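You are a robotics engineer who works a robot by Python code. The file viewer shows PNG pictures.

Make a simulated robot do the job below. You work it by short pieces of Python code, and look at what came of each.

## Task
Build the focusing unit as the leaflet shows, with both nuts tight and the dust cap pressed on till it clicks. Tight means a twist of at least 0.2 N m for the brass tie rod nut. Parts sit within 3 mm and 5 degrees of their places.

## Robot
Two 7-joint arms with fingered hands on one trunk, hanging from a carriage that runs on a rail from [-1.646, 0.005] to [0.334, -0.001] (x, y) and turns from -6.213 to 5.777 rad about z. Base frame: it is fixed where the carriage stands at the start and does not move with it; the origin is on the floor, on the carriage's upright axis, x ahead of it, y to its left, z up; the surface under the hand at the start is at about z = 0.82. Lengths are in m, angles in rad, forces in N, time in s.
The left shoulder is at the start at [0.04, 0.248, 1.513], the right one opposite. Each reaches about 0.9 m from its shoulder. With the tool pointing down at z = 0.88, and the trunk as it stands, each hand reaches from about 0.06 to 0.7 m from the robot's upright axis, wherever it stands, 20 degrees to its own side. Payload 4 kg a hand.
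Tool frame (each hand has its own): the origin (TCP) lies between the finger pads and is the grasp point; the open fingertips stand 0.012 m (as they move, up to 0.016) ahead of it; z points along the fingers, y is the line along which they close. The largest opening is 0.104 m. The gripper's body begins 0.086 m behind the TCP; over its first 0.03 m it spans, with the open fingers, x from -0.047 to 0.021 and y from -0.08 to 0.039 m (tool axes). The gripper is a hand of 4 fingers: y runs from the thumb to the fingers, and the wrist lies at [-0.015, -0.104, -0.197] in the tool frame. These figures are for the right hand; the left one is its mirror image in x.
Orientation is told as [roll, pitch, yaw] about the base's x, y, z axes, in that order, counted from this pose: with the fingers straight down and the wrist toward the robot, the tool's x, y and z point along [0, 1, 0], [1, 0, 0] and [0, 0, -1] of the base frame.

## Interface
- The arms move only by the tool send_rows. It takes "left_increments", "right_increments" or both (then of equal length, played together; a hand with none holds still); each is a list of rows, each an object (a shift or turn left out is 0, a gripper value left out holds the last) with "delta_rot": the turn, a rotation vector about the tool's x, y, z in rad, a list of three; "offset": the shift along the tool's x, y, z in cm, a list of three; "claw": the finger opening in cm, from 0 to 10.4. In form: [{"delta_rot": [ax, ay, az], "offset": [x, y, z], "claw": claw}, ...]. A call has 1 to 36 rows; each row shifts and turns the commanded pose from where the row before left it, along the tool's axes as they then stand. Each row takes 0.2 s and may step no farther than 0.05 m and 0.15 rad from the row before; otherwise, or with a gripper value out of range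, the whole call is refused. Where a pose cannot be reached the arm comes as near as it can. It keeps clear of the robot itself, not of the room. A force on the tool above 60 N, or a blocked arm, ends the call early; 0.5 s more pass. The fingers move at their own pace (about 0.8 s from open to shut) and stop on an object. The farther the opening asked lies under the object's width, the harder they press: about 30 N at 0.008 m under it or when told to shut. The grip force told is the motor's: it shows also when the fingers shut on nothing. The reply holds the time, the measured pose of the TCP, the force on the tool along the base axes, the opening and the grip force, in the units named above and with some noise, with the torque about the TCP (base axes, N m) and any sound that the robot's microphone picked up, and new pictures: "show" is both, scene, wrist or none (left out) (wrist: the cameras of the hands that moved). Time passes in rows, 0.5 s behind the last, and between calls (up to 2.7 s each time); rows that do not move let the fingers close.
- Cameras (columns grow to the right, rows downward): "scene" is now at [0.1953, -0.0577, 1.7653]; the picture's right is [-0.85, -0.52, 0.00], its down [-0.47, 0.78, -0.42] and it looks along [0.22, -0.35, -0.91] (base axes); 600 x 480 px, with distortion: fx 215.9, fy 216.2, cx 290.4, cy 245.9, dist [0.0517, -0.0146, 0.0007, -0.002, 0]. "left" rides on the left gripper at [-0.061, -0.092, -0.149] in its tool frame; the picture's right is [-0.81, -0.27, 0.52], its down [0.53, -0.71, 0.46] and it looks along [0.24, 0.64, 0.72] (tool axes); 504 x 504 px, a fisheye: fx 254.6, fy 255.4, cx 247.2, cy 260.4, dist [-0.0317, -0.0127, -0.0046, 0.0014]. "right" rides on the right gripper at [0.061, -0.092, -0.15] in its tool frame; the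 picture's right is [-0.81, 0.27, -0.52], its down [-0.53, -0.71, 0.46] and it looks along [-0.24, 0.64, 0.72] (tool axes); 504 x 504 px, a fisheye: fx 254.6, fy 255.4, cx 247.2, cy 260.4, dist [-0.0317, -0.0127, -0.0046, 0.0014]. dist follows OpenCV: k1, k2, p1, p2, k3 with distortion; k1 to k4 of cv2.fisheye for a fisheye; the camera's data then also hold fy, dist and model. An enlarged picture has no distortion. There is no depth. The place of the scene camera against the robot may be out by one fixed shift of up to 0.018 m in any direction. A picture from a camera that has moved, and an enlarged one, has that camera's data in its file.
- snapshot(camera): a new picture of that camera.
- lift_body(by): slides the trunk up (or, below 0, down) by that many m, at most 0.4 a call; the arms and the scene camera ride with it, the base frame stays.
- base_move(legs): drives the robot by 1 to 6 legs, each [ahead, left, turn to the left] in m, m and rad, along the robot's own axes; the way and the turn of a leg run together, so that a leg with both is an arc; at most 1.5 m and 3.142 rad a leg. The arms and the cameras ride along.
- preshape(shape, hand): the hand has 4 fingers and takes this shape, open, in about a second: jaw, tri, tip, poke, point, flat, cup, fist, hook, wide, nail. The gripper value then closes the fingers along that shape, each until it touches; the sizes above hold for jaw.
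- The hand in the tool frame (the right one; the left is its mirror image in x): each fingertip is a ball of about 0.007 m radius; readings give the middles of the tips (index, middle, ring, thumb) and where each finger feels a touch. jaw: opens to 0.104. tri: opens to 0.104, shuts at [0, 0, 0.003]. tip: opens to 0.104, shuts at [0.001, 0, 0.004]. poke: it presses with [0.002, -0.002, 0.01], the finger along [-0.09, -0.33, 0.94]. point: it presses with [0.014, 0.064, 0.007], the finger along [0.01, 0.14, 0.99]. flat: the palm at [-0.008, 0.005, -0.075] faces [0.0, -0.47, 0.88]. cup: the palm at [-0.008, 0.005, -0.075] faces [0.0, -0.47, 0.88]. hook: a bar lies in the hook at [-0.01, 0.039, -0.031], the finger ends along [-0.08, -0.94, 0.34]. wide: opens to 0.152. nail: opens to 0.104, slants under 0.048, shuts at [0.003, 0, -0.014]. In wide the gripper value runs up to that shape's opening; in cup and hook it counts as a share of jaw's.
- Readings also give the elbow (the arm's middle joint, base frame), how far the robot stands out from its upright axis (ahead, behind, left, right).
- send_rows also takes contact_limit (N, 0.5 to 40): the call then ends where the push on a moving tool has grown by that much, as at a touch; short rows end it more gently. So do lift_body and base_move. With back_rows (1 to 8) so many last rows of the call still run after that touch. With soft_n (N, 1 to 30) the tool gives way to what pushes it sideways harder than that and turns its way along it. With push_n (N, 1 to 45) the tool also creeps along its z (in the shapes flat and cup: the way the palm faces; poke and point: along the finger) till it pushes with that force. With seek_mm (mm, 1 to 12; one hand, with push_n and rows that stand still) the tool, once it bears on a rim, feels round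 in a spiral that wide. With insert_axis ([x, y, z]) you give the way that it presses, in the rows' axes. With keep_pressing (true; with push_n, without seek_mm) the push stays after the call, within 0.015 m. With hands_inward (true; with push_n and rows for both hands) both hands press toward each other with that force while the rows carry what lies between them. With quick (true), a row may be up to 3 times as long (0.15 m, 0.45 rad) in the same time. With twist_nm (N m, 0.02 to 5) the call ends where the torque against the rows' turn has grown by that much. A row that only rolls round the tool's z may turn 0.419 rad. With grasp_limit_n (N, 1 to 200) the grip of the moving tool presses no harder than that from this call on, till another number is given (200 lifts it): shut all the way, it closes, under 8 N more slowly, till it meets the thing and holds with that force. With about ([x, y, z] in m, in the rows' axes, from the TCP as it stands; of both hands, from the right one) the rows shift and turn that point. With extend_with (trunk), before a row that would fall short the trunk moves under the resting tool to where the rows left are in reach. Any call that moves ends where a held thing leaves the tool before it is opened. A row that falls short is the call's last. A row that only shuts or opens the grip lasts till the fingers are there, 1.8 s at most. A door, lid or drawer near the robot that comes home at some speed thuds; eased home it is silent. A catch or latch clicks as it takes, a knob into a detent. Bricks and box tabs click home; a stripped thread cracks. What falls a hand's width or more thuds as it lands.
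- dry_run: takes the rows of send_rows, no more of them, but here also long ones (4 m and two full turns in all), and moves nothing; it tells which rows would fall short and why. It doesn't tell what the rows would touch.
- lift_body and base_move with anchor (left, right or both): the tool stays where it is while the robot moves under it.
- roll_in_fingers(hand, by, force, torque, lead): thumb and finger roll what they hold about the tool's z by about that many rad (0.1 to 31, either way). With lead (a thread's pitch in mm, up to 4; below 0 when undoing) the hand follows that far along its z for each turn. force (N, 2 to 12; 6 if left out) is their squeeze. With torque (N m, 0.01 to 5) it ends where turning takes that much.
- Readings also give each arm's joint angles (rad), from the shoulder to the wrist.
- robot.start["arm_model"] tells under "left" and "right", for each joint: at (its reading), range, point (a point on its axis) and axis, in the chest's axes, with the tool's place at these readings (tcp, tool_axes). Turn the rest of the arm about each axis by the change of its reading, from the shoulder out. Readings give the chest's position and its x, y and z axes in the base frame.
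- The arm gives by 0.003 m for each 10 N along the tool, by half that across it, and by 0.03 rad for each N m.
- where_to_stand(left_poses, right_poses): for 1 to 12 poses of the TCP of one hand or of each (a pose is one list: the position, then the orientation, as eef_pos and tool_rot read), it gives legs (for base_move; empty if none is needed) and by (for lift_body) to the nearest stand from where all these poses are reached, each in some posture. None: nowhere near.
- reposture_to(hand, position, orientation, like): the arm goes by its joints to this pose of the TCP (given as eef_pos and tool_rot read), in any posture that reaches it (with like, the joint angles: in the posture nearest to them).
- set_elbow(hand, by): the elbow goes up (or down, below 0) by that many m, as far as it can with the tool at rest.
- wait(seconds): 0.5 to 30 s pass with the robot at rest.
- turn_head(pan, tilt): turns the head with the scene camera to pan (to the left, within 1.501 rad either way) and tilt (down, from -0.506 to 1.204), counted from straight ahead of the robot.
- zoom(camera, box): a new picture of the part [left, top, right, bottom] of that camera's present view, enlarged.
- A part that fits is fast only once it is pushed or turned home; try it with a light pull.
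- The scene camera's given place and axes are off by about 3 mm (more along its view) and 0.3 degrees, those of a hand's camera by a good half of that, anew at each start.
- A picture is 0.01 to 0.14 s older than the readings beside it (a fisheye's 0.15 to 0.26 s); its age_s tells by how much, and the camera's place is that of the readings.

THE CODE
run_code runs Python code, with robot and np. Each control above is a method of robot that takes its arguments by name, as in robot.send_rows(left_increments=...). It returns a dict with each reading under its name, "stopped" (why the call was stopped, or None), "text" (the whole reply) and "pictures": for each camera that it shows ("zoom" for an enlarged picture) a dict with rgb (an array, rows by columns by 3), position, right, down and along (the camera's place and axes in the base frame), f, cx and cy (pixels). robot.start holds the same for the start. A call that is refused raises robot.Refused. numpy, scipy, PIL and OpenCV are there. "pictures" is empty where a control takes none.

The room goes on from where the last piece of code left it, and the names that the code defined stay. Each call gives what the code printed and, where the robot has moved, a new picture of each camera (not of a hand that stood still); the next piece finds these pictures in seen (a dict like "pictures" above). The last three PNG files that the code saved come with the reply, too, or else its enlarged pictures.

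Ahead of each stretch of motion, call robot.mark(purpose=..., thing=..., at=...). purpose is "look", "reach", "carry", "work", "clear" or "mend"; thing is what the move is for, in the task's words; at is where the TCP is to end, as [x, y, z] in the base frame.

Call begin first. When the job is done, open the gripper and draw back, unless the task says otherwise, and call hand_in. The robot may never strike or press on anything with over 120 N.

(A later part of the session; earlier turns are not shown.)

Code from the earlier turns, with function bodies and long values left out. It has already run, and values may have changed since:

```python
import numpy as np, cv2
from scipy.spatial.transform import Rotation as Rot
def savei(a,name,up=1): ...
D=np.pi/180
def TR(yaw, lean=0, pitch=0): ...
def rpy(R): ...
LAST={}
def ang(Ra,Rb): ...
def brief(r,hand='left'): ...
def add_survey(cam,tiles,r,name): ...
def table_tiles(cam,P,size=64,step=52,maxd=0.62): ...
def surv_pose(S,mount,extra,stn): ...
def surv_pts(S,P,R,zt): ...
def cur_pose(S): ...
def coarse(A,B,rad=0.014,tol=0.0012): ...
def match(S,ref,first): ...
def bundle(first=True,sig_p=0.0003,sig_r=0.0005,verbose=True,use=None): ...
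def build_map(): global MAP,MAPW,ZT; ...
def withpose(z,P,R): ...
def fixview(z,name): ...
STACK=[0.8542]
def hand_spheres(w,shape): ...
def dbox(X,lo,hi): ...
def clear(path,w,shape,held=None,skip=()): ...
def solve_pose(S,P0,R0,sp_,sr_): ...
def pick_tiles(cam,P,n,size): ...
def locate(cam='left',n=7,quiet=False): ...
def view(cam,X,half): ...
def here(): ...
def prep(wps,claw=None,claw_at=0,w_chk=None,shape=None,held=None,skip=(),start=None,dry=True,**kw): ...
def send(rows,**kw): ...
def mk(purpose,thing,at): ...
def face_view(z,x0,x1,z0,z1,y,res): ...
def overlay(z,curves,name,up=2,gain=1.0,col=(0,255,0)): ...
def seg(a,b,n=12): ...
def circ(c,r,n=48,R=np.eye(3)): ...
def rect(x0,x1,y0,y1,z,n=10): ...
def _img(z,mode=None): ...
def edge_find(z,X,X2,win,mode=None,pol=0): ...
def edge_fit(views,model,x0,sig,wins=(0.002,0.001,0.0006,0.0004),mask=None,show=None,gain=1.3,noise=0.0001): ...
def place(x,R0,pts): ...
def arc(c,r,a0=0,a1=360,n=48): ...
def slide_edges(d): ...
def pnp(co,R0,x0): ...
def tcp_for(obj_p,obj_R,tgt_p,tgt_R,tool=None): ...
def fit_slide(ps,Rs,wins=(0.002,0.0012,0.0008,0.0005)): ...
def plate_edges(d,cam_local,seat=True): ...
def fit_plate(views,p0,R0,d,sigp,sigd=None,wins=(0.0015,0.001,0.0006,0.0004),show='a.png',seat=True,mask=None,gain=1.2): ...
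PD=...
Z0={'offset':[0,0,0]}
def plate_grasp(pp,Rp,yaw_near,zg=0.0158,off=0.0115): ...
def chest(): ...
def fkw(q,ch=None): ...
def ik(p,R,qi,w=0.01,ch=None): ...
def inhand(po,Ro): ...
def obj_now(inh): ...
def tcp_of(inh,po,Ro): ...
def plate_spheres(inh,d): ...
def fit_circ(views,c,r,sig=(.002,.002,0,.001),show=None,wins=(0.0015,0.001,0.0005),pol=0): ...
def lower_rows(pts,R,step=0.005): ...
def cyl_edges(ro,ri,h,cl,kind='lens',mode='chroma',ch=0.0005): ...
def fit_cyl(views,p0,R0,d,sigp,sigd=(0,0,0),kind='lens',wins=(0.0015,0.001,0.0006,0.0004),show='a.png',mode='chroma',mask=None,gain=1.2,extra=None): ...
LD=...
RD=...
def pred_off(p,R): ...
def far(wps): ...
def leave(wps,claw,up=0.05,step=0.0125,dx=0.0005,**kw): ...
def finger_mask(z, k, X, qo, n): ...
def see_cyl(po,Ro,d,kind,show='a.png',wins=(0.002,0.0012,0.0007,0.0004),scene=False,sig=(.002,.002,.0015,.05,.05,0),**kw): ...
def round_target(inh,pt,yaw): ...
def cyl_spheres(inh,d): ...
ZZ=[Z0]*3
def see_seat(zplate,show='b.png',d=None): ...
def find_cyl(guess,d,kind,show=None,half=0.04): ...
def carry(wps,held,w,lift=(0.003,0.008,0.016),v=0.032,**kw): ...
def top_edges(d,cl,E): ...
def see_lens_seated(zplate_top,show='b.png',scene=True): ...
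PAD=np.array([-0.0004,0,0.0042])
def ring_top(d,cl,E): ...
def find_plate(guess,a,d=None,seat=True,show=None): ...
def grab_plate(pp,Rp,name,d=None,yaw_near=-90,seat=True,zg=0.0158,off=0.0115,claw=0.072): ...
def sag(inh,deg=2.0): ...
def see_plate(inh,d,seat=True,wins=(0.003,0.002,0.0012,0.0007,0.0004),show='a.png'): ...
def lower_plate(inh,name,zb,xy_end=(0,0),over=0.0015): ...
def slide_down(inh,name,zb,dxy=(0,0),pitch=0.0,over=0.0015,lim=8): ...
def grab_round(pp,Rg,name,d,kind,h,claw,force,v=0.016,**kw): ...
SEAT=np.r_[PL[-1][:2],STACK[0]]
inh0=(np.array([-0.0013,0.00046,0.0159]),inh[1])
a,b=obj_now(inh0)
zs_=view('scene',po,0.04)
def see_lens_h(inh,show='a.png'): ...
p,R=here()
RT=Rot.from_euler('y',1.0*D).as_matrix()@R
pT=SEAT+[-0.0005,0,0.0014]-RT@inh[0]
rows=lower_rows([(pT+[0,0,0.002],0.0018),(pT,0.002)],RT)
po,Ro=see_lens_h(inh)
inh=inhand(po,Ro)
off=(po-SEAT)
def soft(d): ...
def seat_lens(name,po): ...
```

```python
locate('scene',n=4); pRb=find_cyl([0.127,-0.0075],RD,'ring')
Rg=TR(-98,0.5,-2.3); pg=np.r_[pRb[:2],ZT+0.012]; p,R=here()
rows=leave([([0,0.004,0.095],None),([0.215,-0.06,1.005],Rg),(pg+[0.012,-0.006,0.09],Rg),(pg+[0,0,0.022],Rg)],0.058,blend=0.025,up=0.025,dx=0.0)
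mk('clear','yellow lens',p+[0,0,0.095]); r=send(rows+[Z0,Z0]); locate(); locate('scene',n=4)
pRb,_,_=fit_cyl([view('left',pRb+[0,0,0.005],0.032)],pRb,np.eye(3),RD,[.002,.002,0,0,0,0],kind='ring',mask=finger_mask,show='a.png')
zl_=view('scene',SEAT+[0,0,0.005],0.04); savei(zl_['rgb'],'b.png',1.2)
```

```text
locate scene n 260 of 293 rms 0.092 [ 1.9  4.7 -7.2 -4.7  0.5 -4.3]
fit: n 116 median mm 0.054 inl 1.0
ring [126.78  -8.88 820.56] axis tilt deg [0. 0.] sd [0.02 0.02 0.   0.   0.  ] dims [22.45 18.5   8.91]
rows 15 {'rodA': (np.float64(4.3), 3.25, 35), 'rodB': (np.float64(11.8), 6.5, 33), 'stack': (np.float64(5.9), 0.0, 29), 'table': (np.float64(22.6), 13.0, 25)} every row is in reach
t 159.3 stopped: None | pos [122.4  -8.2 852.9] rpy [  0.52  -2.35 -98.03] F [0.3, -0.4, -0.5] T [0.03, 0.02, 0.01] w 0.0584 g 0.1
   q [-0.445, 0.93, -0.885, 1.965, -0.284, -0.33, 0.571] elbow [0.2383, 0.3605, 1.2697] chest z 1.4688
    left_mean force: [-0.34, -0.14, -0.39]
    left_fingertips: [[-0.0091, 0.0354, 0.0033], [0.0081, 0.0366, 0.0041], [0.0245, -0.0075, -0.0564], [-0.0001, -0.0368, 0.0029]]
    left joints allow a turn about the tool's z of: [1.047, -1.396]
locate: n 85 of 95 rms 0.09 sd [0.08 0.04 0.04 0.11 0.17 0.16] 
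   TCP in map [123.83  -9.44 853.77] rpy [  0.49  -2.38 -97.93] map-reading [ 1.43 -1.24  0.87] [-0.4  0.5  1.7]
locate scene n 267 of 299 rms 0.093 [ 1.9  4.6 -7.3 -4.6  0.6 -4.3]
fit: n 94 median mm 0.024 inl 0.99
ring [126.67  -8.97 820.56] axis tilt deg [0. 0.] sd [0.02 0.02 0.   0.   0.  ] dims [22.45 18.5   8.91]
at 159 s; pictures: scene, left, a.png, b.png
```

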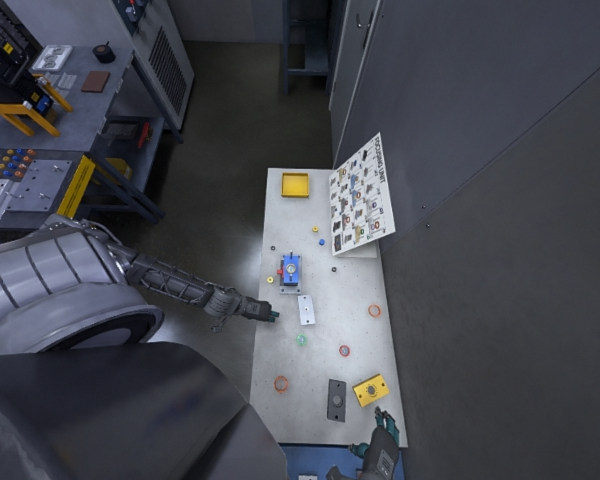

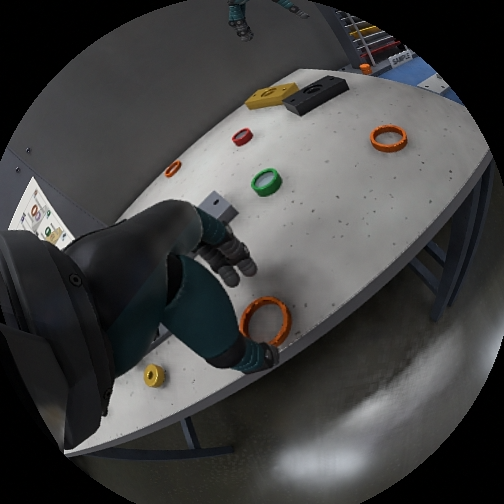

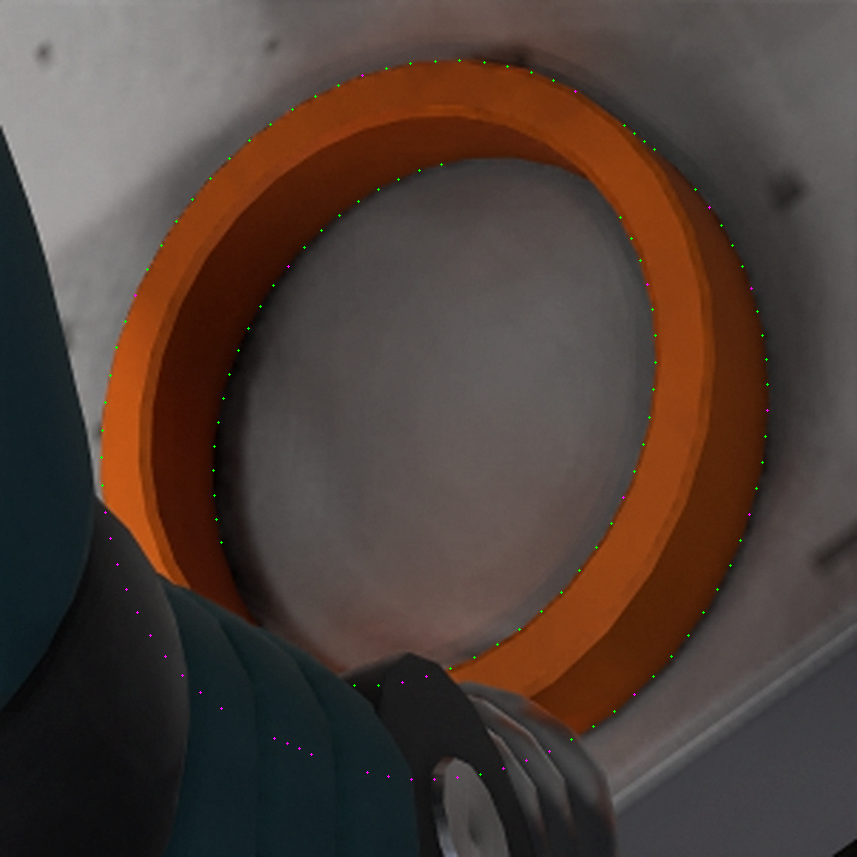

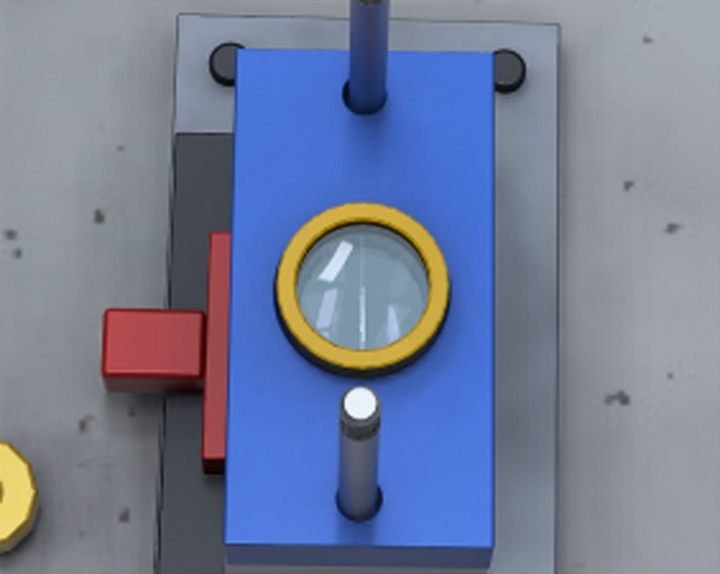

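```python
import inspect
names=['TR','note','brief','pose','here','mk','send','plan','to_rows','prep','far','leave','carry','lower_rows','clear','locate','view','overlay','savei']
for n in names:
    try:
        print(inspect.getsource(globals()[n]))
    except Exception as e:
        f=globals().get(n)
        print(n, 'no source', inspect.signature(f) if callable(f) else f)
```

```text
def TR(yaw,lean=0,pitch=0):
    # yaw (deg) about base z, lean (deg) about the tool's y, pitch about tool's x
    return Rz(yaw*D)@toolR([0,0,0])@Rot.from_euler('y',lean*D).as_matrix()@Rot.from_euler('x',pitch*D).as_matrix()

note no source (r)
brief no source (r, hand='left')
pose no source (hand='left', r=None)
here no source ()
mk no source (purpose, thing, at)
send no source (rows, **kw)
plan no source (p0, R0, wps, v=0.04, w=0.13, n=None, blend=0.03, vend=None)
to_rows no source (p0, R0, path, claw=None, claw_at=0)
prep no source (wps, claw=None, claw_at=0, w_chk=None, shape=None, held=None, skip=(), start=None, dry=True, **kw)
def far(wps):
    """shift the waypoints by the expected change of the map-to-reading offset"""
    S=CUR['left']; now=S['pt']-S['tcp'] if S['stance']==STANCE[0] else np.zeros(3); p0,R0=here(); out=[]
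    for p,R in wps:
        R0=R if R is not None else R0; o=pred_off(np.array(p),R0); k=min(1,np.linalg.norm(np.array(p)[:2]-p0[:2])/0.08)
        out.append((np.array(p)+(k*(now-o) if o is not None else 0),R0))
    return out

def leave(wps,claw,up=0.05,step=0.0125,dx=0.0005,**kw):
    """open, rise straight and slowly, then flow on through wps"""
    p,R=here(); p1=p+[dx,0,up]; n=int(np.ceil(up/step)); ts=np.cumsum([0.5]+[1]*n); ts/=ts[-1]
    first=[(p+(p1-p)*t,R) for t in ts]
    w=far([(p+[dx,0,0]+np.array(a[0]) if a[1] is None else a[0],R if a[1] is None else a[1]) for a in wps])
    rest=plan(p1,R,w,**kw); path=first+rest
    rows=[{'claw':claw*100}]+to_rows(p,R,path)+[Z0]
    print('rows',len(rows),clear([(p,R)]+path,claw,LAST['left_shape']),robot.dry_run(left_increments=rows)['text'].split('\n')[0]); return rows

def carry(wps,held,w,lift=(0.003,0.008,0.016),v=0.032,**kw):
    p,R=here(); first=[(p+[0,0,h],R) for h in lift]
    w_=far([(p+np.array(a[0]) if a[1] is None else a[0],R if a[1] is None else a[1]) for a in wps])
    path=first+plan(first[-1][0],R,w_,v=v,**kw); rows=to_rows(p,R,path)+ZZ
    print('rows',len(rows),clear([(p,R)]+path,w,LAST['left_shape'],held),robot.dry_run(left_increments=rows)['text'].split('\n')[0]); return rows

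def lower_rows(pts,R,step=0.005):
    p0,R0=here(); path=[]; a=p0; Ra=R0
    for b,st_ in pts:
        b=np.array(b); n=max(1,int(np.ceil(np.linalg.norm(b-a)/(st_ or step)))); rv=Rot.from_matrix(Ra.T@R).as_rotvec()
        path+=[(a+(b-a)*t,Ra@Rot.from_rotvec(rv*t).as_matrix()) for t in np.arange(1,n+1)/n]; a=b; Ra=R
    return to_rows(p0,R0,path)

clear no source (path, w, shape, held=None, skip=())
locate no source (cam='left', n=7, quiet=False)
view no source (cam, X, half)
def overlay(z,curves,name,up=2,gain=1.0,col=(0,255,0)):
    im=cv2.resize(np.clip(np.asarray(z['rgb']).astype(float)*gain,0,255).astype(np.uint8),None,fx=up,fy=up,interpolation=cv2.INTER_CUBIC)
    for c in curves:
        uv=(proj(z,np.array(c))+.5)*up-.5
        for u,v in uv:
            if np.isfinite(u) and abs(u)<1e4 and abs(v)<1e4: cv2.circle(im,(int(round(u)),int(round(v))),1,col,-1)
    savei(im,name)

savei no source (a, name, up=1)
at 159 s; pictures: none, as the robot has not moved
```

```python
print(brief(LAST)); locate()
p,R=here(); print(np.round(p*1000,1),np.round(R,3)); print('pRb',pRb,'PAD',PAD)
a,b=see_cyl(pRb,np.eye(3),RD,'ring',sig=(.002,.002,0.0003,0,0,0))
print([k for k in LAST.keys()])
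for k in LAST:
    if 'tip' in k or 'touch' in k: print(k,LAST[k])
savei(robot.snapshot('left')['pictures']['left']['rgb'],'b.png',1.5)
```

```text
t 159.3 stopped: None | pos [122.4  -8.2 852.9] rpy [  0.52  -2.35 -98.03] F [0.3, -0.4, -0.5] T [0.03, 0.02, 0.01] w 0.0584 g 0.1
   q [-0.445, 0.93, -0.885, 1.965, -0.284, -0.33, 0.571] elbow [0.2383, 0.3605, 1.2697] chest z 1.4688
    left_mean force: [-0.34, -0.14, -0.39]
    left_fingertips: [[-0.0091, 0.0354, 0.0033], [0.0081, 0.0366, 0.0041], [0.0245, -0.0075, -0.0564], [-0.0001, -0.0368, 0.0029]]
    left joints allow a turn about the tool's z of: [1.047, -1.396]
None
locate: n 85 of 96 rms 0.09 sd [0.08 0.04 0.04 0.1  0.17 0.16] 
   TCP in map [123.83  -9.44 853.77] rpy [  0.49  -2.38 -97.93] map-reading [ 1.43 -1.24  0.87] [-0.4  0.5  1.7]
[123.8  -9.4 853.8] [[ 0.99  -0.138  0.003]
 [-0.138 -0.99  -0.042]
 [ 0.009  0.041 -0.999]]
pRb [ 0.1266695  -0.00897374  0.82056077] PAD [-0.0004  0.      0.0042]
fit: n 92 median mm 0.021 inl 0.99
ring [126.7   -9.04 820.49] axis tilt deg [0. 0.] sd [0.04 0.08 0.12 0.   0.  ] dims [22.45 18.5   8.91]
['stopped', 'text', 'time_s', 'left_eef_pos', 'left_tool_rot', 'left_force', 'left_mean force', 'left_torque', 'left_width', 'left_gripper_force', 'left_shape', 'left_fingertips', 'left_joint angles', 'left_elbow', 'right_eef_pos', 'right_tool_rot', 'right_force', 'right_mean force', 'right_torque', 'right_width', 'right_gripper_force', 'right_shape', 'right_fingertips', 'right_joint angles', 'right_elbow', "left joints allow a turn about the tool's z of", 'trunk travel left (down, up)', 'robot x, y, heading', 'stands out', 'chest position', 'chest axes', 'head pan, tilt', 'pictures']
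left_fingertips [[-0.0091, 0.0354, 0.0033], [0.0081, 0.0366, 0.0041], [0.0245, -0.0075, -0.0564], [-0.0001, -0.0368, 0.0029]]
right_fingertips [[0.006, 0.0586, 0.0031], [-0.0107, 0.0588, 0.004], [-0.0276, 0.0586, 0.0008], [-0.0005, -0.0585, 0.0012]]
Traceback (most recent call last):
  File "code90", line 7, in <module>
    savei(robot.snapshot('left')['pictures']['left']['rgb'],'b.png',1.5)
          ~~~~~~~~~~~~~~^^^^^^^^
TypeError: Robot.__getattr__.<locals>.call() takes 0 positional arguments but 1 was given
at 159 s; pictures: a.png
```

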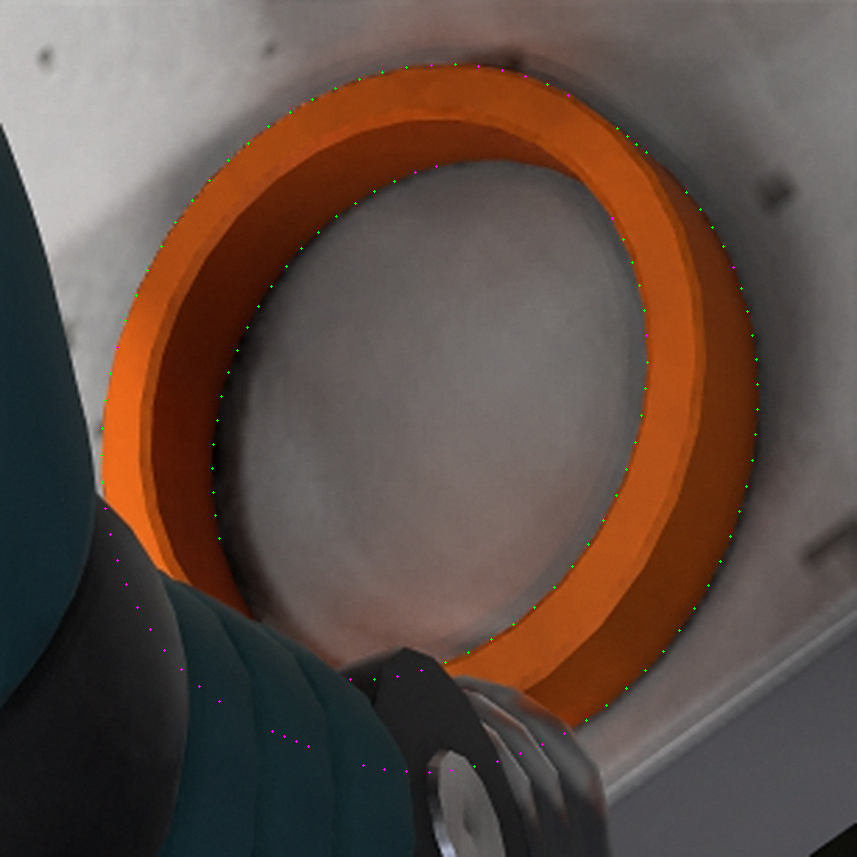

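```python
print(Rg.round(3)); 
for k in ['pg','pT','pRb']: print(k, globals().get(k))
savei(robot.snapshot(camera='left')['pictures']['left']['rgb'],'b.png',1.5)
savei(robot.snapshot(camera='scene')['pictures']['scene']['rgb'],'a.png',1.5)
```

```text
[[ 0.99  -0.139  0.003]
 [-0.139 -0.989 -0.041]
 [ 0.009  0.04  -0.999]]
pg [ 0.12678112 -0.00887972  0.83256077]
pT [ 0.2926123  -0.11076161  0.91508669]
pRb [ 0.1266695  -0.00897374  0.82056077]
at 159 s; pictures: b.png, a.png
```

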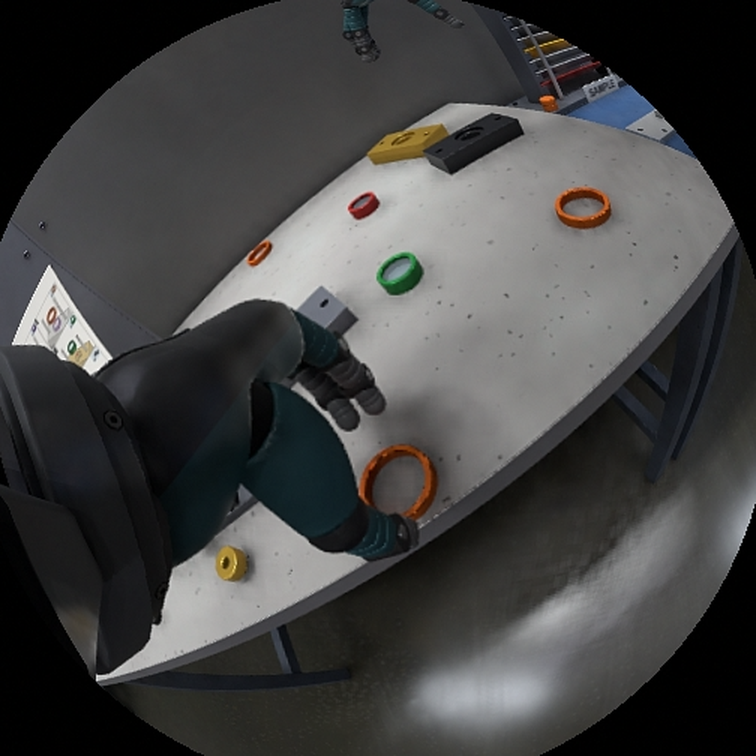

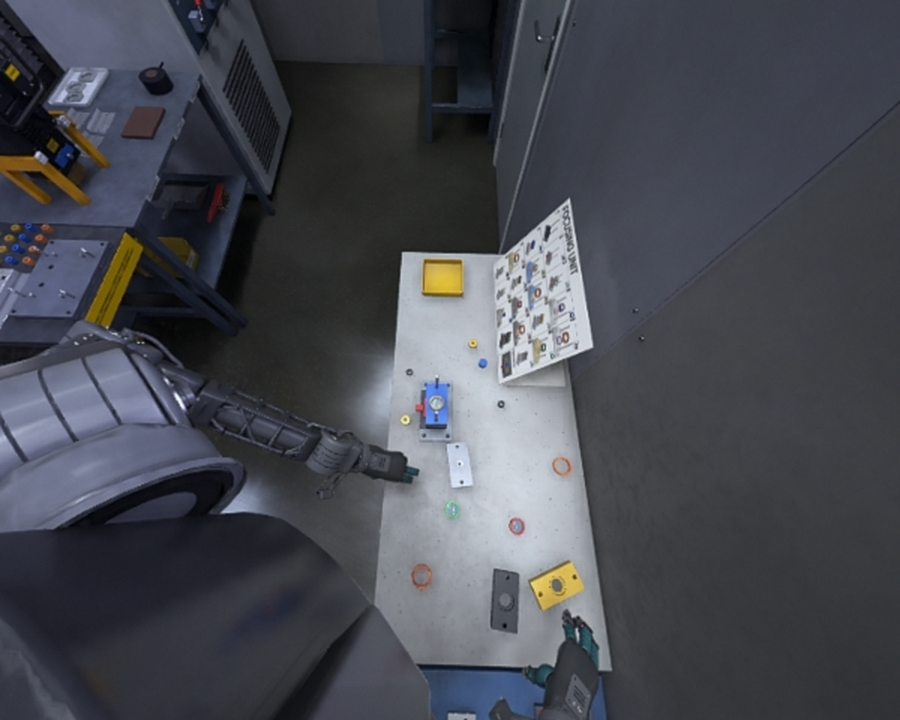

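```python
pg=np.r_[a[:2],ZT+0.0112]-(Rg@[0,0.0004,0])*[1,1,0]
p,R=here(); print(np.round((pg-p)*1000,1))
pm=pg.copy(); pm[:2]=p[:2]+soft(pg-p)[:2]
rows=lower_rows([(pm+[0,0,0.009],0.005),(pm+[0,0,0.003],0.003),(pm,0.0012)],Rg)
mk('reach','orange ring',pg); r=send(rows+ZZ,contact_limit=2.5); locate()
p,R=here(); print('tcp-pg',np.round((p-pg)*1000,2))
a,b=see_cyl(a,np.eye(3),RD,'ring',sig=(.002,.002,0.0003,0,0,0))
savei(np.clip(np.asarray(view('left',a+[0,0,0.005],0.05)['rgb'])*1.3,0,255),'b.png',1.5)
```

```text
[  2.9   0.8 -22. ]
t 161.9 stopped: None | pos [127.5  -6.6 830.6] rpy [  0.52  -2.35 -98.03] F [0.5, -0.3, -0.6] T [0.01, 0.03, 0.0] w 0.0584 g 0.0
   q [-0.426, 0.89, -0.89, 1.881, -0.29, -0.281, 0.564] elbow [0.2339, 0.3543, 1.2613] chest z 1.4688
    left_mean force: [0.43, 0.17, -0.02]
    left_fingertips: [[-0.0091, 0.0354, 0.0033], [0.0081, 0.0366, 0.0041], [0.0245, -0.0075, -0.0564], [-0.0001, -0.0368, 0.0029]]
    left joints allow a turn about the tool's z of: [1.047, -1.222]
locate: n 55 of 61 rms 0.052 sd [0.11 0.05 0.06 0.14 0.26 0.22] 
   TCP in map [128.58  -8.48 831.89] rpy [  0.52  -2.33 -97.93] map-reading [ 1.08 -1.88  1.29] [ 0.3 -0.   1.8]
tcp-pg [1.83 0.17 0.13]
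fit: n 102 median mm 0.03 inl 0.99
ring [126.61  -8.77 820.71] axis tilt deg [0. 0.] sd [0.03 0.08 0.12 0.   0.  ] dims [22.45 18.5   8.91]
at 162 s; pictures: scene, left, a.png, b.png
```

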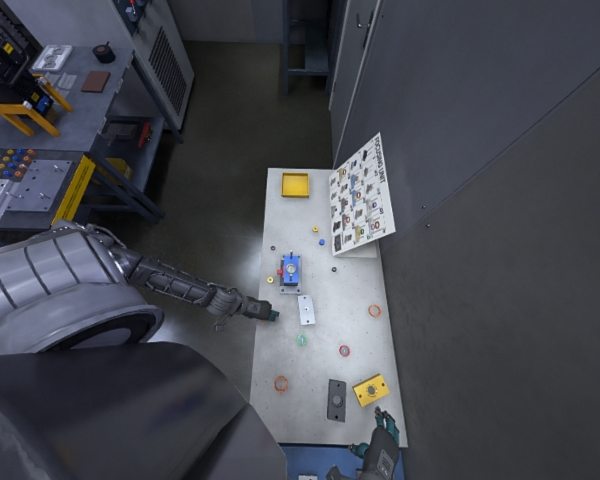

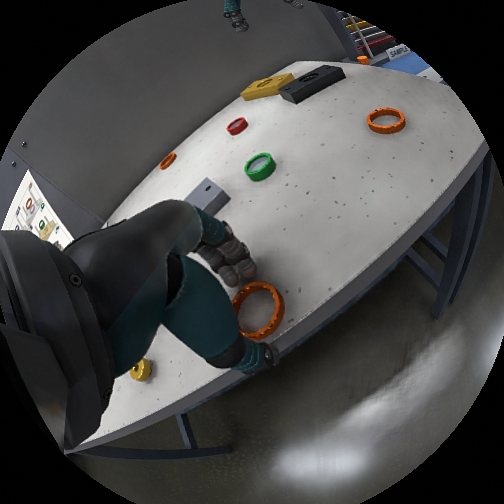

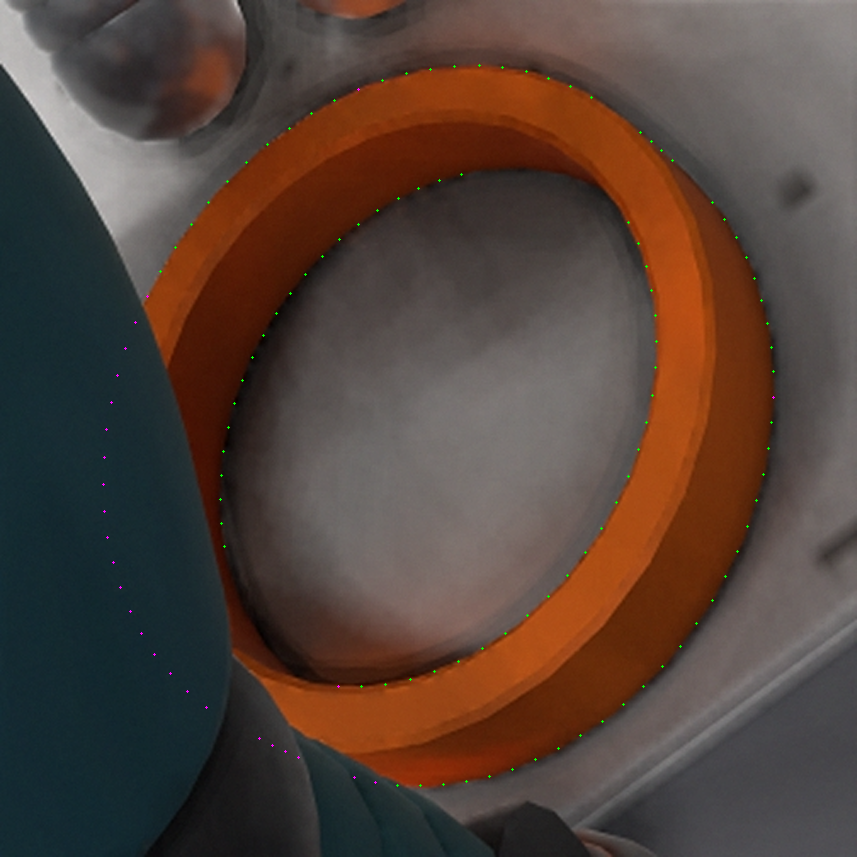

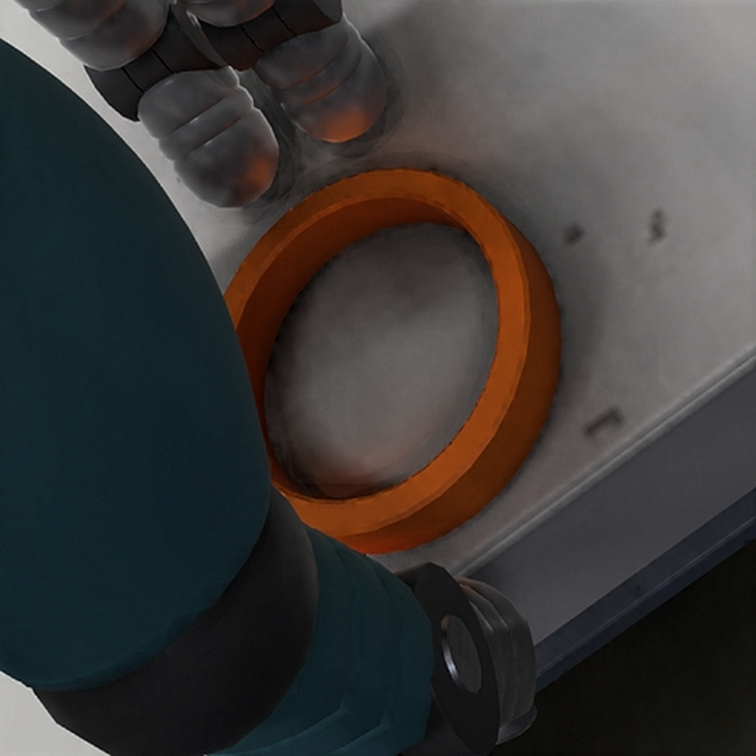

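```python
p,R=here(); d=R.T@np.array([-0.0012,0,0])
rows=[{'offset':list(d*100)},Z0,Z0,{'claw':0.0},Z0]
mk('reach','orange ring',p+[-0.0012,0,-0.0005]); r=send(rows,push_n=2.5,grasp_limit_n=6); print(r['text'][:900]); locate()
a,b=see_cyl(a,np.eye(3),RD,'ring',wins=(0.003,0.002,0.0012,0.0007,0.0004),sig=(.002,.002,.0004,.02,.02,0)); inh=inhand(a,b); print('in hand',np.round(inh[0]*1000,2))
savei(np.clip(np.asarray(view('left',a+[0,0,0.005],0.05)['rgb'])*1.3,0,255),'b.png',1.5)
```

```text
t 163.8 stopped: None | pos [125.2  -9.2 830.8] rpy [  0.4   -2.75 -97.86] F [0.0, -0.9, 5.2] T [-0.11, 0.08, 0.03] w 0.0403 g 0.0
   q [-0.431, 0.885, -0.885, 1.88, -0.293, -0.274, 0.565] elbow [0.2324, 0.356, 1.2585] chest z 1.4689
    left_mean force: [0.27, -0.87, 3.19]
    left_fingertips: [[-0.0088, 0.0241, 0.0057], [0.0094, 0.0253, 0.0036], [0.0245, -0.0075, -0.0564], [-0.0006, -0.0321, 0.003]]
    left_touch: [[-0.0134, 0.0252, 0.0128], -, -, -]
    left joints allow a turn about the tool's z of: [1.047, -1.047]
time_s: 163.8
left_eef_pos: [0.1252, -0.0092, 0.8308]
left_tool_rot: [0.007, -0.048, -1.708]
left_force: [0.0, -0.9, 5.2]
left_mean force: [0.27, -0.87, 3.19]
left_torque: [-0.11, 0.08, 0.03]
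left_width: 0.0403
left_gripper_force: 0.0
left_shape: tri
left_fingertips: [[-0.0088, 0.0241, 0.0057], [0.0094, 0.0253, 0.0036], [0.0245, -0.0075, -0.0564], [-0.0006, -0.0321, 0.003]]
left_touch: [[-0.0134, 0.0252, 0.0128], -, -, -]
left_joint angles: [-0.431, 0.885, -0.885, 1.88, -0.293, -0.274, 0.565]
left_elbow: [0.2324, 0.356, 1.2585]
right_eef_pos: [-0.1674, -0.3222, 0.9757]
right_tool_rot: [-0.001, 0.001, -0.824]
right_force: [-0.3, -0.2, -0.3]
right_mean force: [-0.16, 0.02, -0.06]
right_torque: [0.0, -0.01, 0.03]
right_width: 0.1037
right_gripper_force: 0.2
right_shape: jaw
right_fingertips: [[0.006, 0.0586, 0.0031], [-0.0107, 0.0588, 0.004], [-0.0276, 0.0586, 0.0008], [-0.0005, -0.0585, 0.
locate: n 64 of 75 rms 0.07 sd [0.1  0.05 0.05 0.13 0.25 0.22] 
   TCP in map [126.65  -9.61 831.96] rpy [  0.39  -2.66 -97.91] map-reading [ 1.45 -0.41  1.16] [ 1.6  0.  -0.9]
fit: n 79 median mm 0.03 inl 0.99
ring [126.27  -5.43 821.03] axis tilt deg [ 0.05 -0.07] sd [0.07 0.21 0.29 2.85 3.13] dims [22.45 18.5   8.91]
in hand [-1.02 -4.58 10.72]
at 164 s; pictures: scene, left, a.png, b.png
```

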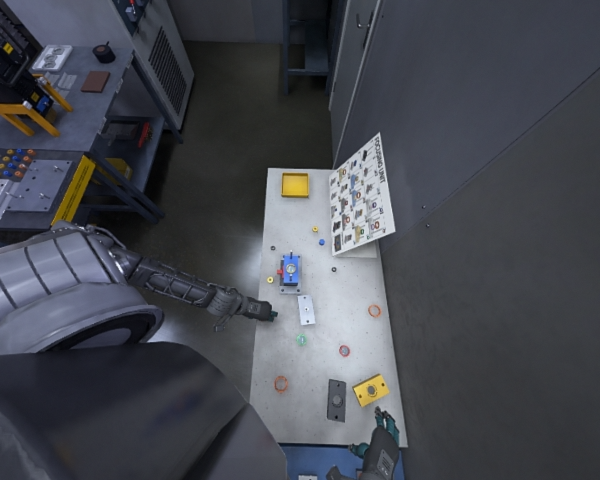

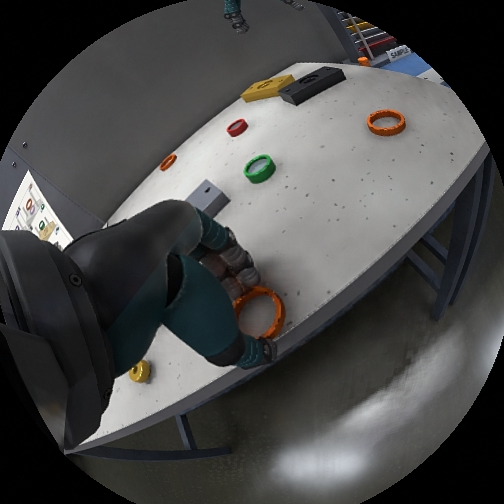

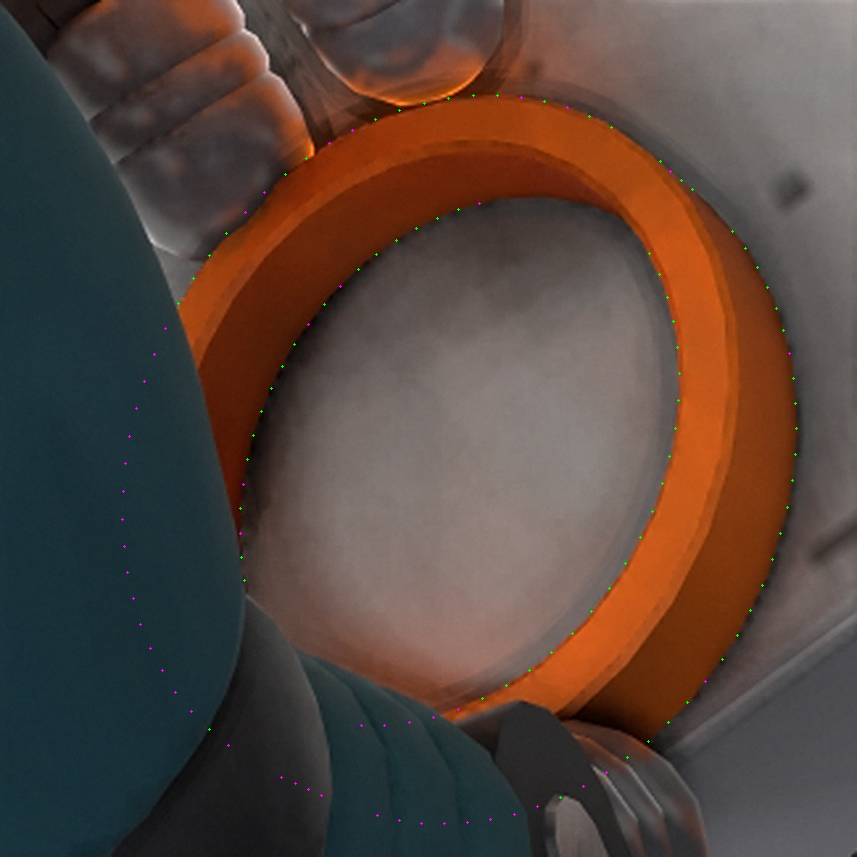

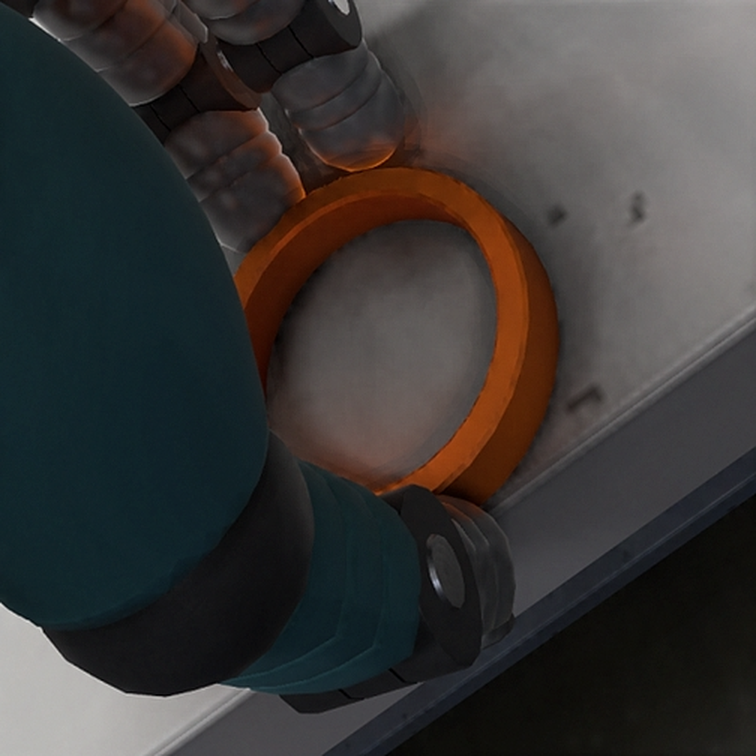

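```python
r=send([Z0,Z0,Z0]); locate()
a,b=see_cyl(a,np.eye(3),RD,'ring',wins=(0.003,0.002,0.0012,0.0007,0.0004),sig=(.002,.002,.0004,.02,.02,0)); inh=inhand(a,b); print('in hand',np.round(inh[0]*1000,2))
savei(np.clip(np.asarray(view('left',a+[0,0,0.005],0.05)['rgb'])*1.3,0,255),'b.png',1.5)
```

```text
t 164.9 stopped: None | pos [125.4  -8.7 831. ] rpy [  0.23  -2.58 -97.86] F [-0.5, -0.2, 5.1] T [-0.1, 0.08, 0.02] w 0.035 g 5.7
   q [-0.431, 0.887, -0.885, 1.88, -0.293, -0.274, 0.565] elbow [0.2324, 0.356, 1.2585] chest z 1.4689
    left_mean force: [0.17, -0.67, 4.92]
    left_fingertips: [[-0.0088, 0.0223, 0.0042], [0.0087, 0.0226, 0.0034], [0.0242, -0.0059, -0.0624], [-0.0001, -0.0308, 0.0034]]
    left_touch: [[-0.0113, 0.0207, 0.0088], [0.0063, 0.0184, 0.0024], -, [-0.0003, -0.0243, 0.004]]
    left joints allow a turn about the tool's z of: [1.047, -1.047]
locate: n 65 of 77 rms 0.072 sd [0.1  0.05 0.06 0.13 0.26 0.22] 
   TCP in map [127.03  -9.37 832.39] rpy [  0.37  -2.69 -97.91] map-reading [ 1.63 -0.67  1.39] [-2.3 -2.1 -0.7]
fit: n 76 median mm 0.026 inl 0.99
ring [126.54  -5.88 821.21] axis tilt deg [-0.56  0.42] sd [0.07 0.19 0.26 2.79 3.13] dims [22.45 18.5   8.91]
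in hand [-1.04 -3.91 11.  ]
at 165 s; pictures: scene, left, a.png, b.png
```

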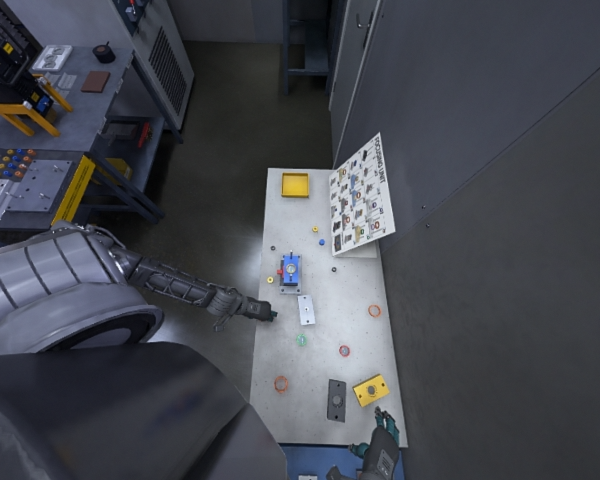

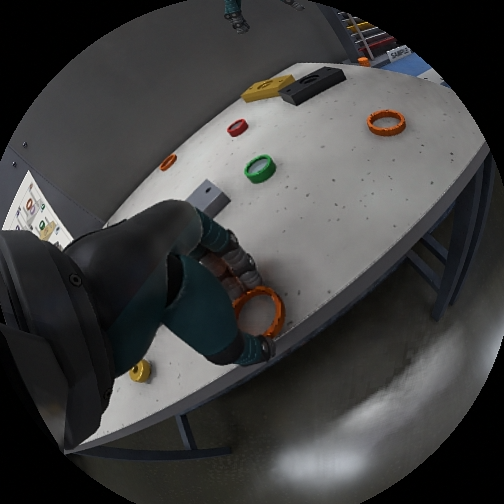

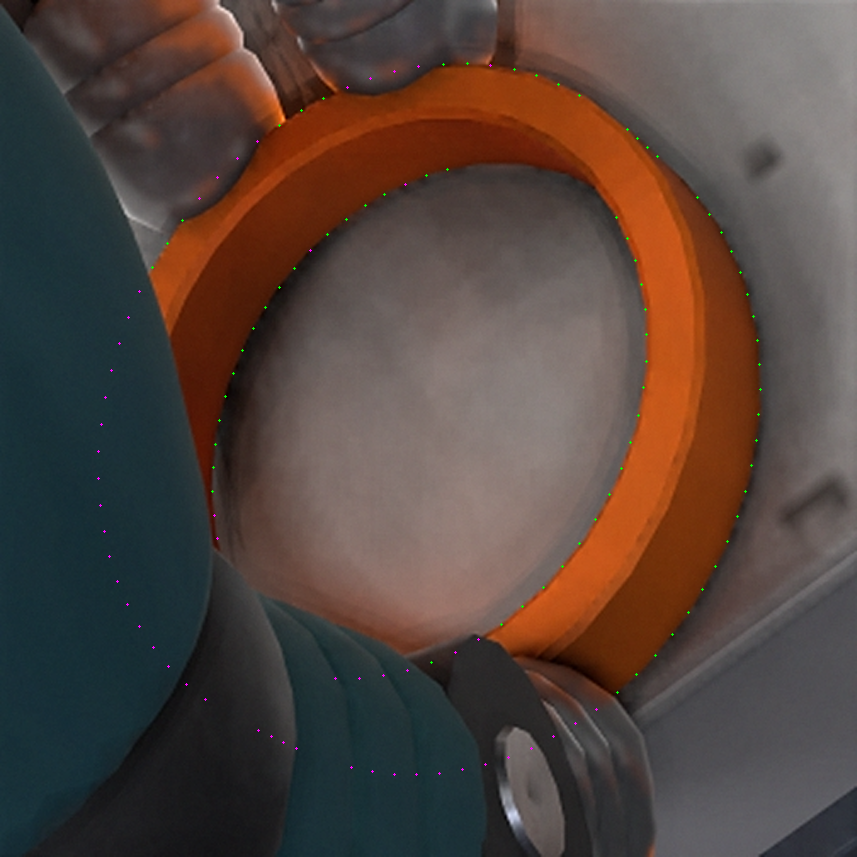

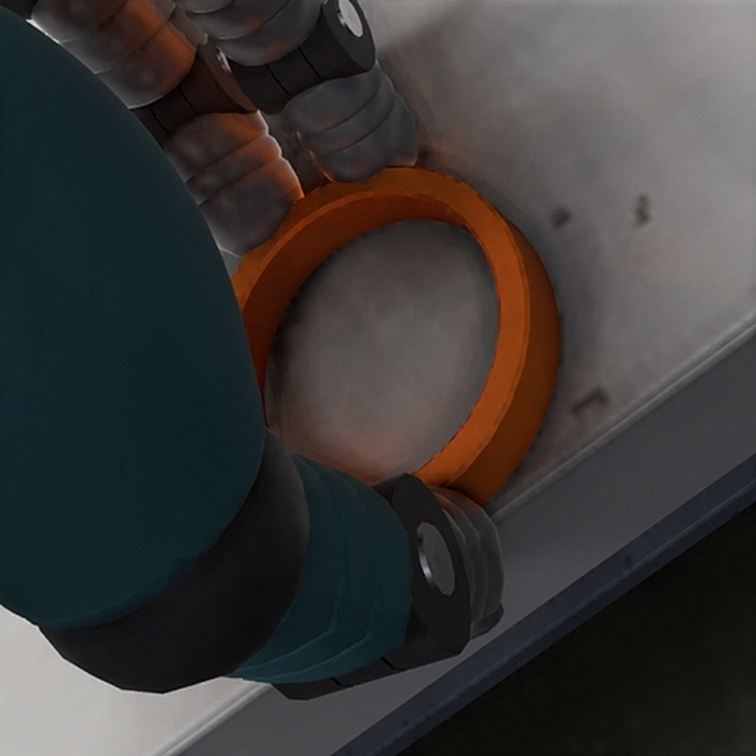

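```python
inh=inhand(np.r_[a[:2],ZT+0.0003],np.eye(3))
pT,RT=round_target(inh,np.r_[SEAT[:2],STACK[0]+0.017],-100); print(np.round(pT*1000,1),np.round(rpy(RT),2) if callable(rpy) else '')
held=cyl_spheres(inh,RD)
wps=[(np.array([0.003,0,0.05]),None),(np.r_[0.235,-0.025,pT[2]+0.012],RT),(np.r_[pT[0]+0.004,-0.055,pT[2]+0.012],RT),(pT+[0,0.004,0.003],RT),(pT,RT)]
rows=carry(wps,held,0.04,v=0.026,blend=0.04)
```

```text
[ 293.9 -115.1  926.3] [ 0.01 -0.05 -1.75]
rows 18 {'rodA': (np.float64(-1.0), 13.5, 35), 'rodB': (np.float64(12.6), 11.5, 27), 'stack': (np.float64(17.9), 15.0, 46), 'table': (np.float64(0.3), 0.0, 37)} every row is in reach
at 165 s; pictures: scene
```

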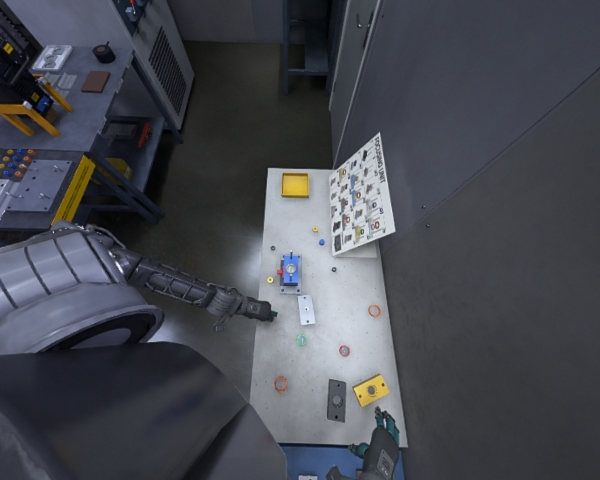

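```python
for yaw in (-90,-100,-110,-120):
    pT,RT=round_target(inh,np.r_[SEAT[:2],STACK[0]+0.017],yaw)
    print(yaw,'hover',clear([(pT,RT),(pT,RT)],0.04,'tri',held),'\n   down',clear([(pT,RT),(pT-[0,0,0.017],RT)],0.046,'tri',held))
pT,RT=round_target(inh,np.r_[SEAT[:2],STACK[0]+0.017],-100)
for dx,dz in ((-0.004,0.012),(-0.008,0.015),(-0.004,0.03)):
    wps=[(np.array([0.003,0,0.05]),None),(np.r_[0.235,-0.025,pT[2]+dz],RT),(np.r_[pT[0]+dx,-0.055,pT[2]+dz],RT),(pT+[dx/2,0.004,dz/2],RT),(pT,RT)]
    rows=carry(wps,held,0.04,v=0.026,blend=0.04)
```

```text
-90 hover {'rodA': (np.float64(0.8), 0.0, 36), 'rodB': (np.float64(17.8), 0.0, 43), 'stack': (np.float64(17.0), 0.0, 46)} 
   down {'rodA': (np.float64(-1.0), 1.0, 18), 'rodB': (np.float64(17.8), 0.0, 43), 'stack': (np.float64(-0.0), 1.0, 46)}
-100 hover {'rodA': (np.float64(0.0), 0.0, 36), 'rodB': (np.float64(17.5), 0.0, 43), 'stack': (np.float64(17.0), 0.0, 46)} 
   down {'rodA': (np.float64(0.0), 0.0, 36), 'rodB': (np.float64(17.5), 0.0, 43), 'stack': (np.float64(-0.0), 1.0, 46)}
-110 hover {'rodA': (np.float64(2.2), 0.0, 36), 'rodB': (np.float64(18.3), 0.0, 43), 'stack': (np.float64(17.0), 0.0, 46)} 
   down {'rodA': (np.float64(2.2), 0.0, 36), 'rodB': (np.float64(14.5), 1.0, 19), 'stack': (np.float64(-0.0), 1.0, 46)}
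-120 hover {'rodA': (np.float64(6.3), 0.0, 36), 'rodB': (np.float64(17.8), 0.0, 44), 'stack': (np.float64(17.0), 0.0, 46)} 
   down {'rodA': (np.float64(4.9), 1.0, 15), 'rodB': (np.float64(11.1), 1.0, 19), 'stack': (np.float64(-0.0), 1.0, 46)}
rows 18 {'rodA': (np.float64(-0.7), 15.0, 36), 'rodB': (np.float64(7.4), 11.75, 27), 'stack': (np.float64(17.9), 15.0, 46), 'table': (np.float64(0.3), 0.0, 37)} every row is in reach
rows 18 {'rodA': (np.float64(-0.7), 15.0, 36), 'rodB': (np.float64(4.7), 11.75, 27), 'stack': (np.float64(17.9), 15.0, 46), 'table': (np.float64(0.3), 0.0, 37)} every row is in reach
rows 19 {'rodA': (np.float64(-0.7), 16.0, 36), 'rodB': (np.float64(9.4), 12.5, 27), 'stack': (np.float64(17.9), 16.0, 46), 'table': (np.float64(0.3), 0.0, 37)} every row is in reach
at 165 s; pictures: scene
```

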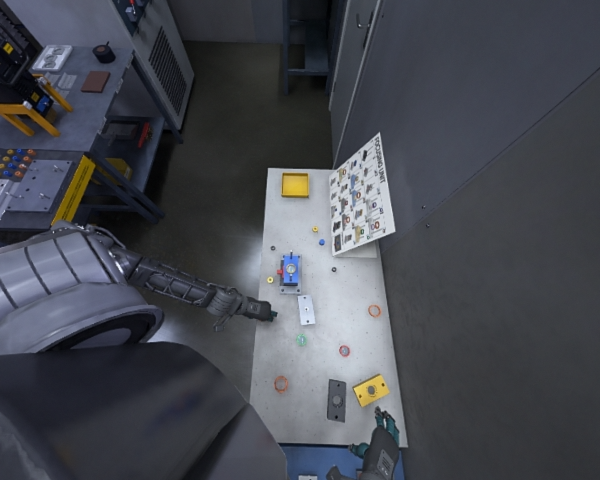

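```python
for yaw in (-118,-124):
    pT,RT=round_target(inh,np.r_[SEAT[:2],STACK[0]+0.017],yaw)
    print(yaw,'down',clear([(pT,RT),(pT-[0,0,0.017],RT)],0.04,'tri',held),'\n  open',clear([(pT,RT),(pT-[0,0,0.017],RT)],0.056,'tri'))
    for dx,dz,yy in ((0.008,0.012,-0.055),(0.016,0.012,-0.055),(0.02,0.02,-0.06)):
        wps=[(np.array([0.003,0,0.05]),None),(np.r_[0.245,-0.025,pT[2]+dz],RT),(np.r_[pT[0]+dx,yy,pT[2]+dz],RT),(pT+[0.001,0.004,dz/3],RT),(pT,RT)]
        rows=carry(wps,held,0.04,v=0.026,blend=0.04)
```

```text
-118 down {'rodA': (np.float64(4.6), 1.0, 15), 'rodB': (np.float64(11.8), 1.0, 19), 'stack': (np.float64(-0.0), 1.0, 46)} 
  open {'rodA': (np.float64(4.6), 1.0, 15), 'rodB': (np.float64(11.8), 1.0, 19), 'stack': (np.float64(0.9), 1.0, 25)}
rows 18 {'rodA': (np.float64(-0.5), 13.75, 36), 'rodB': (np.float64(6.1), 12.5, 27), 'stack': (np.float64(17.9), 15.0, 46), 'table': (np.float64(0.3), 0.0, 37)} every row is in reach
rows 19 {'rodA': (np.float64(-1.6), 14.75, 36), 'rodB': (np.float64(10.6), 13.5, 27), 'stack': (np.float64(17.9), 16.0, 46), 'table': (np.float64(0.3), 0.0, 37)} every row is in reach
rows 19 {'rodA': (np.float64(-2.8), 14.5, 36), 'rodB': (np.float64(12.5), 13.5, 27), 'stack': (np.float64(17.9), 16.0, 46), 'table': (np.float64(0.3), 0.0, 37)} every row is in reach
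-124 down {'rodA': (np.float64(5.5), 1.0, 15), 'rodB': (np.float64(9.8), 1.0, 19), 'stack': (np.float64(-0.0), 1.0, 46)} 
  open {'rodA': (np.float64(5.5), 1.0, 15), 'rodB': (np.float64(9.8), 1.0, 19), 'stack': (np.float64(0.9), 1.0, 25)}
rows 18 {'rodA': (np.float64(0.5), 13.5, 36), 'rodB': (np.float64(3.2), 12.75, 27), 'stack': (np.float64(17.9), 15.0, 46), 'table': (np.float64(0.3), 0.0, 37)} every row is in reach
rows 19 {'rodA': (np.float64(-1.3), 14.5, 36), 'rodB': (np.float64(7.0), 13.75, 27), 'stack': (np.float64(17.9), 16.0, 46), 'table': (np.float64(0.3), 0.0, 37)} every row is in reach
rows 19 {'rodA': (np.float64(-2.3), 14.25, 36), 'rodB': (np.float64(8.9), 13.75, 27), 'stack': (np.float64(17.9), 16.0, 46), 'table': (np.float64(0.3), 0.0, 37)} every row is in reach
at 165 s; pictures: scene
```

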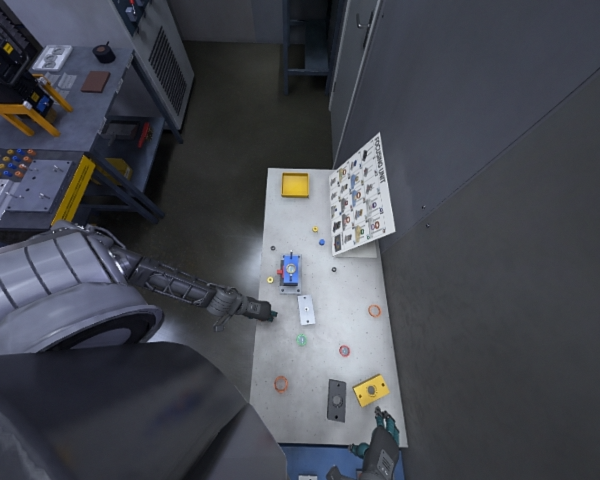

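```python
pT,RT=round_target(inh,np.r_[SEAT[:2],STACK[0]+0.017],-118)
wps=[(np.array([0.003,0,0.055]),None),(np.r_[0.25,-0.022,pT[2]+0.028],RT),(np.r_[pT[0]+0.014,-0.06,pT[2]+0.032],RT),(pT+[0,0,0.028],RT),(pT,RT)]
rows=carry(wps,held,0.04,v=0.026,blend=0.025)
```

```text
rows 20 {'rodA': (np.float64(4.1), 15.75, 36), 'rodB': (np.float64(14.7), 14.25, 27), 'stack': (np.float64(17.9), 17.0, 46), 'table': (np.float64(0.3), 0.0, 37)} every row is in reach
at 165 s; pictures: scene
```

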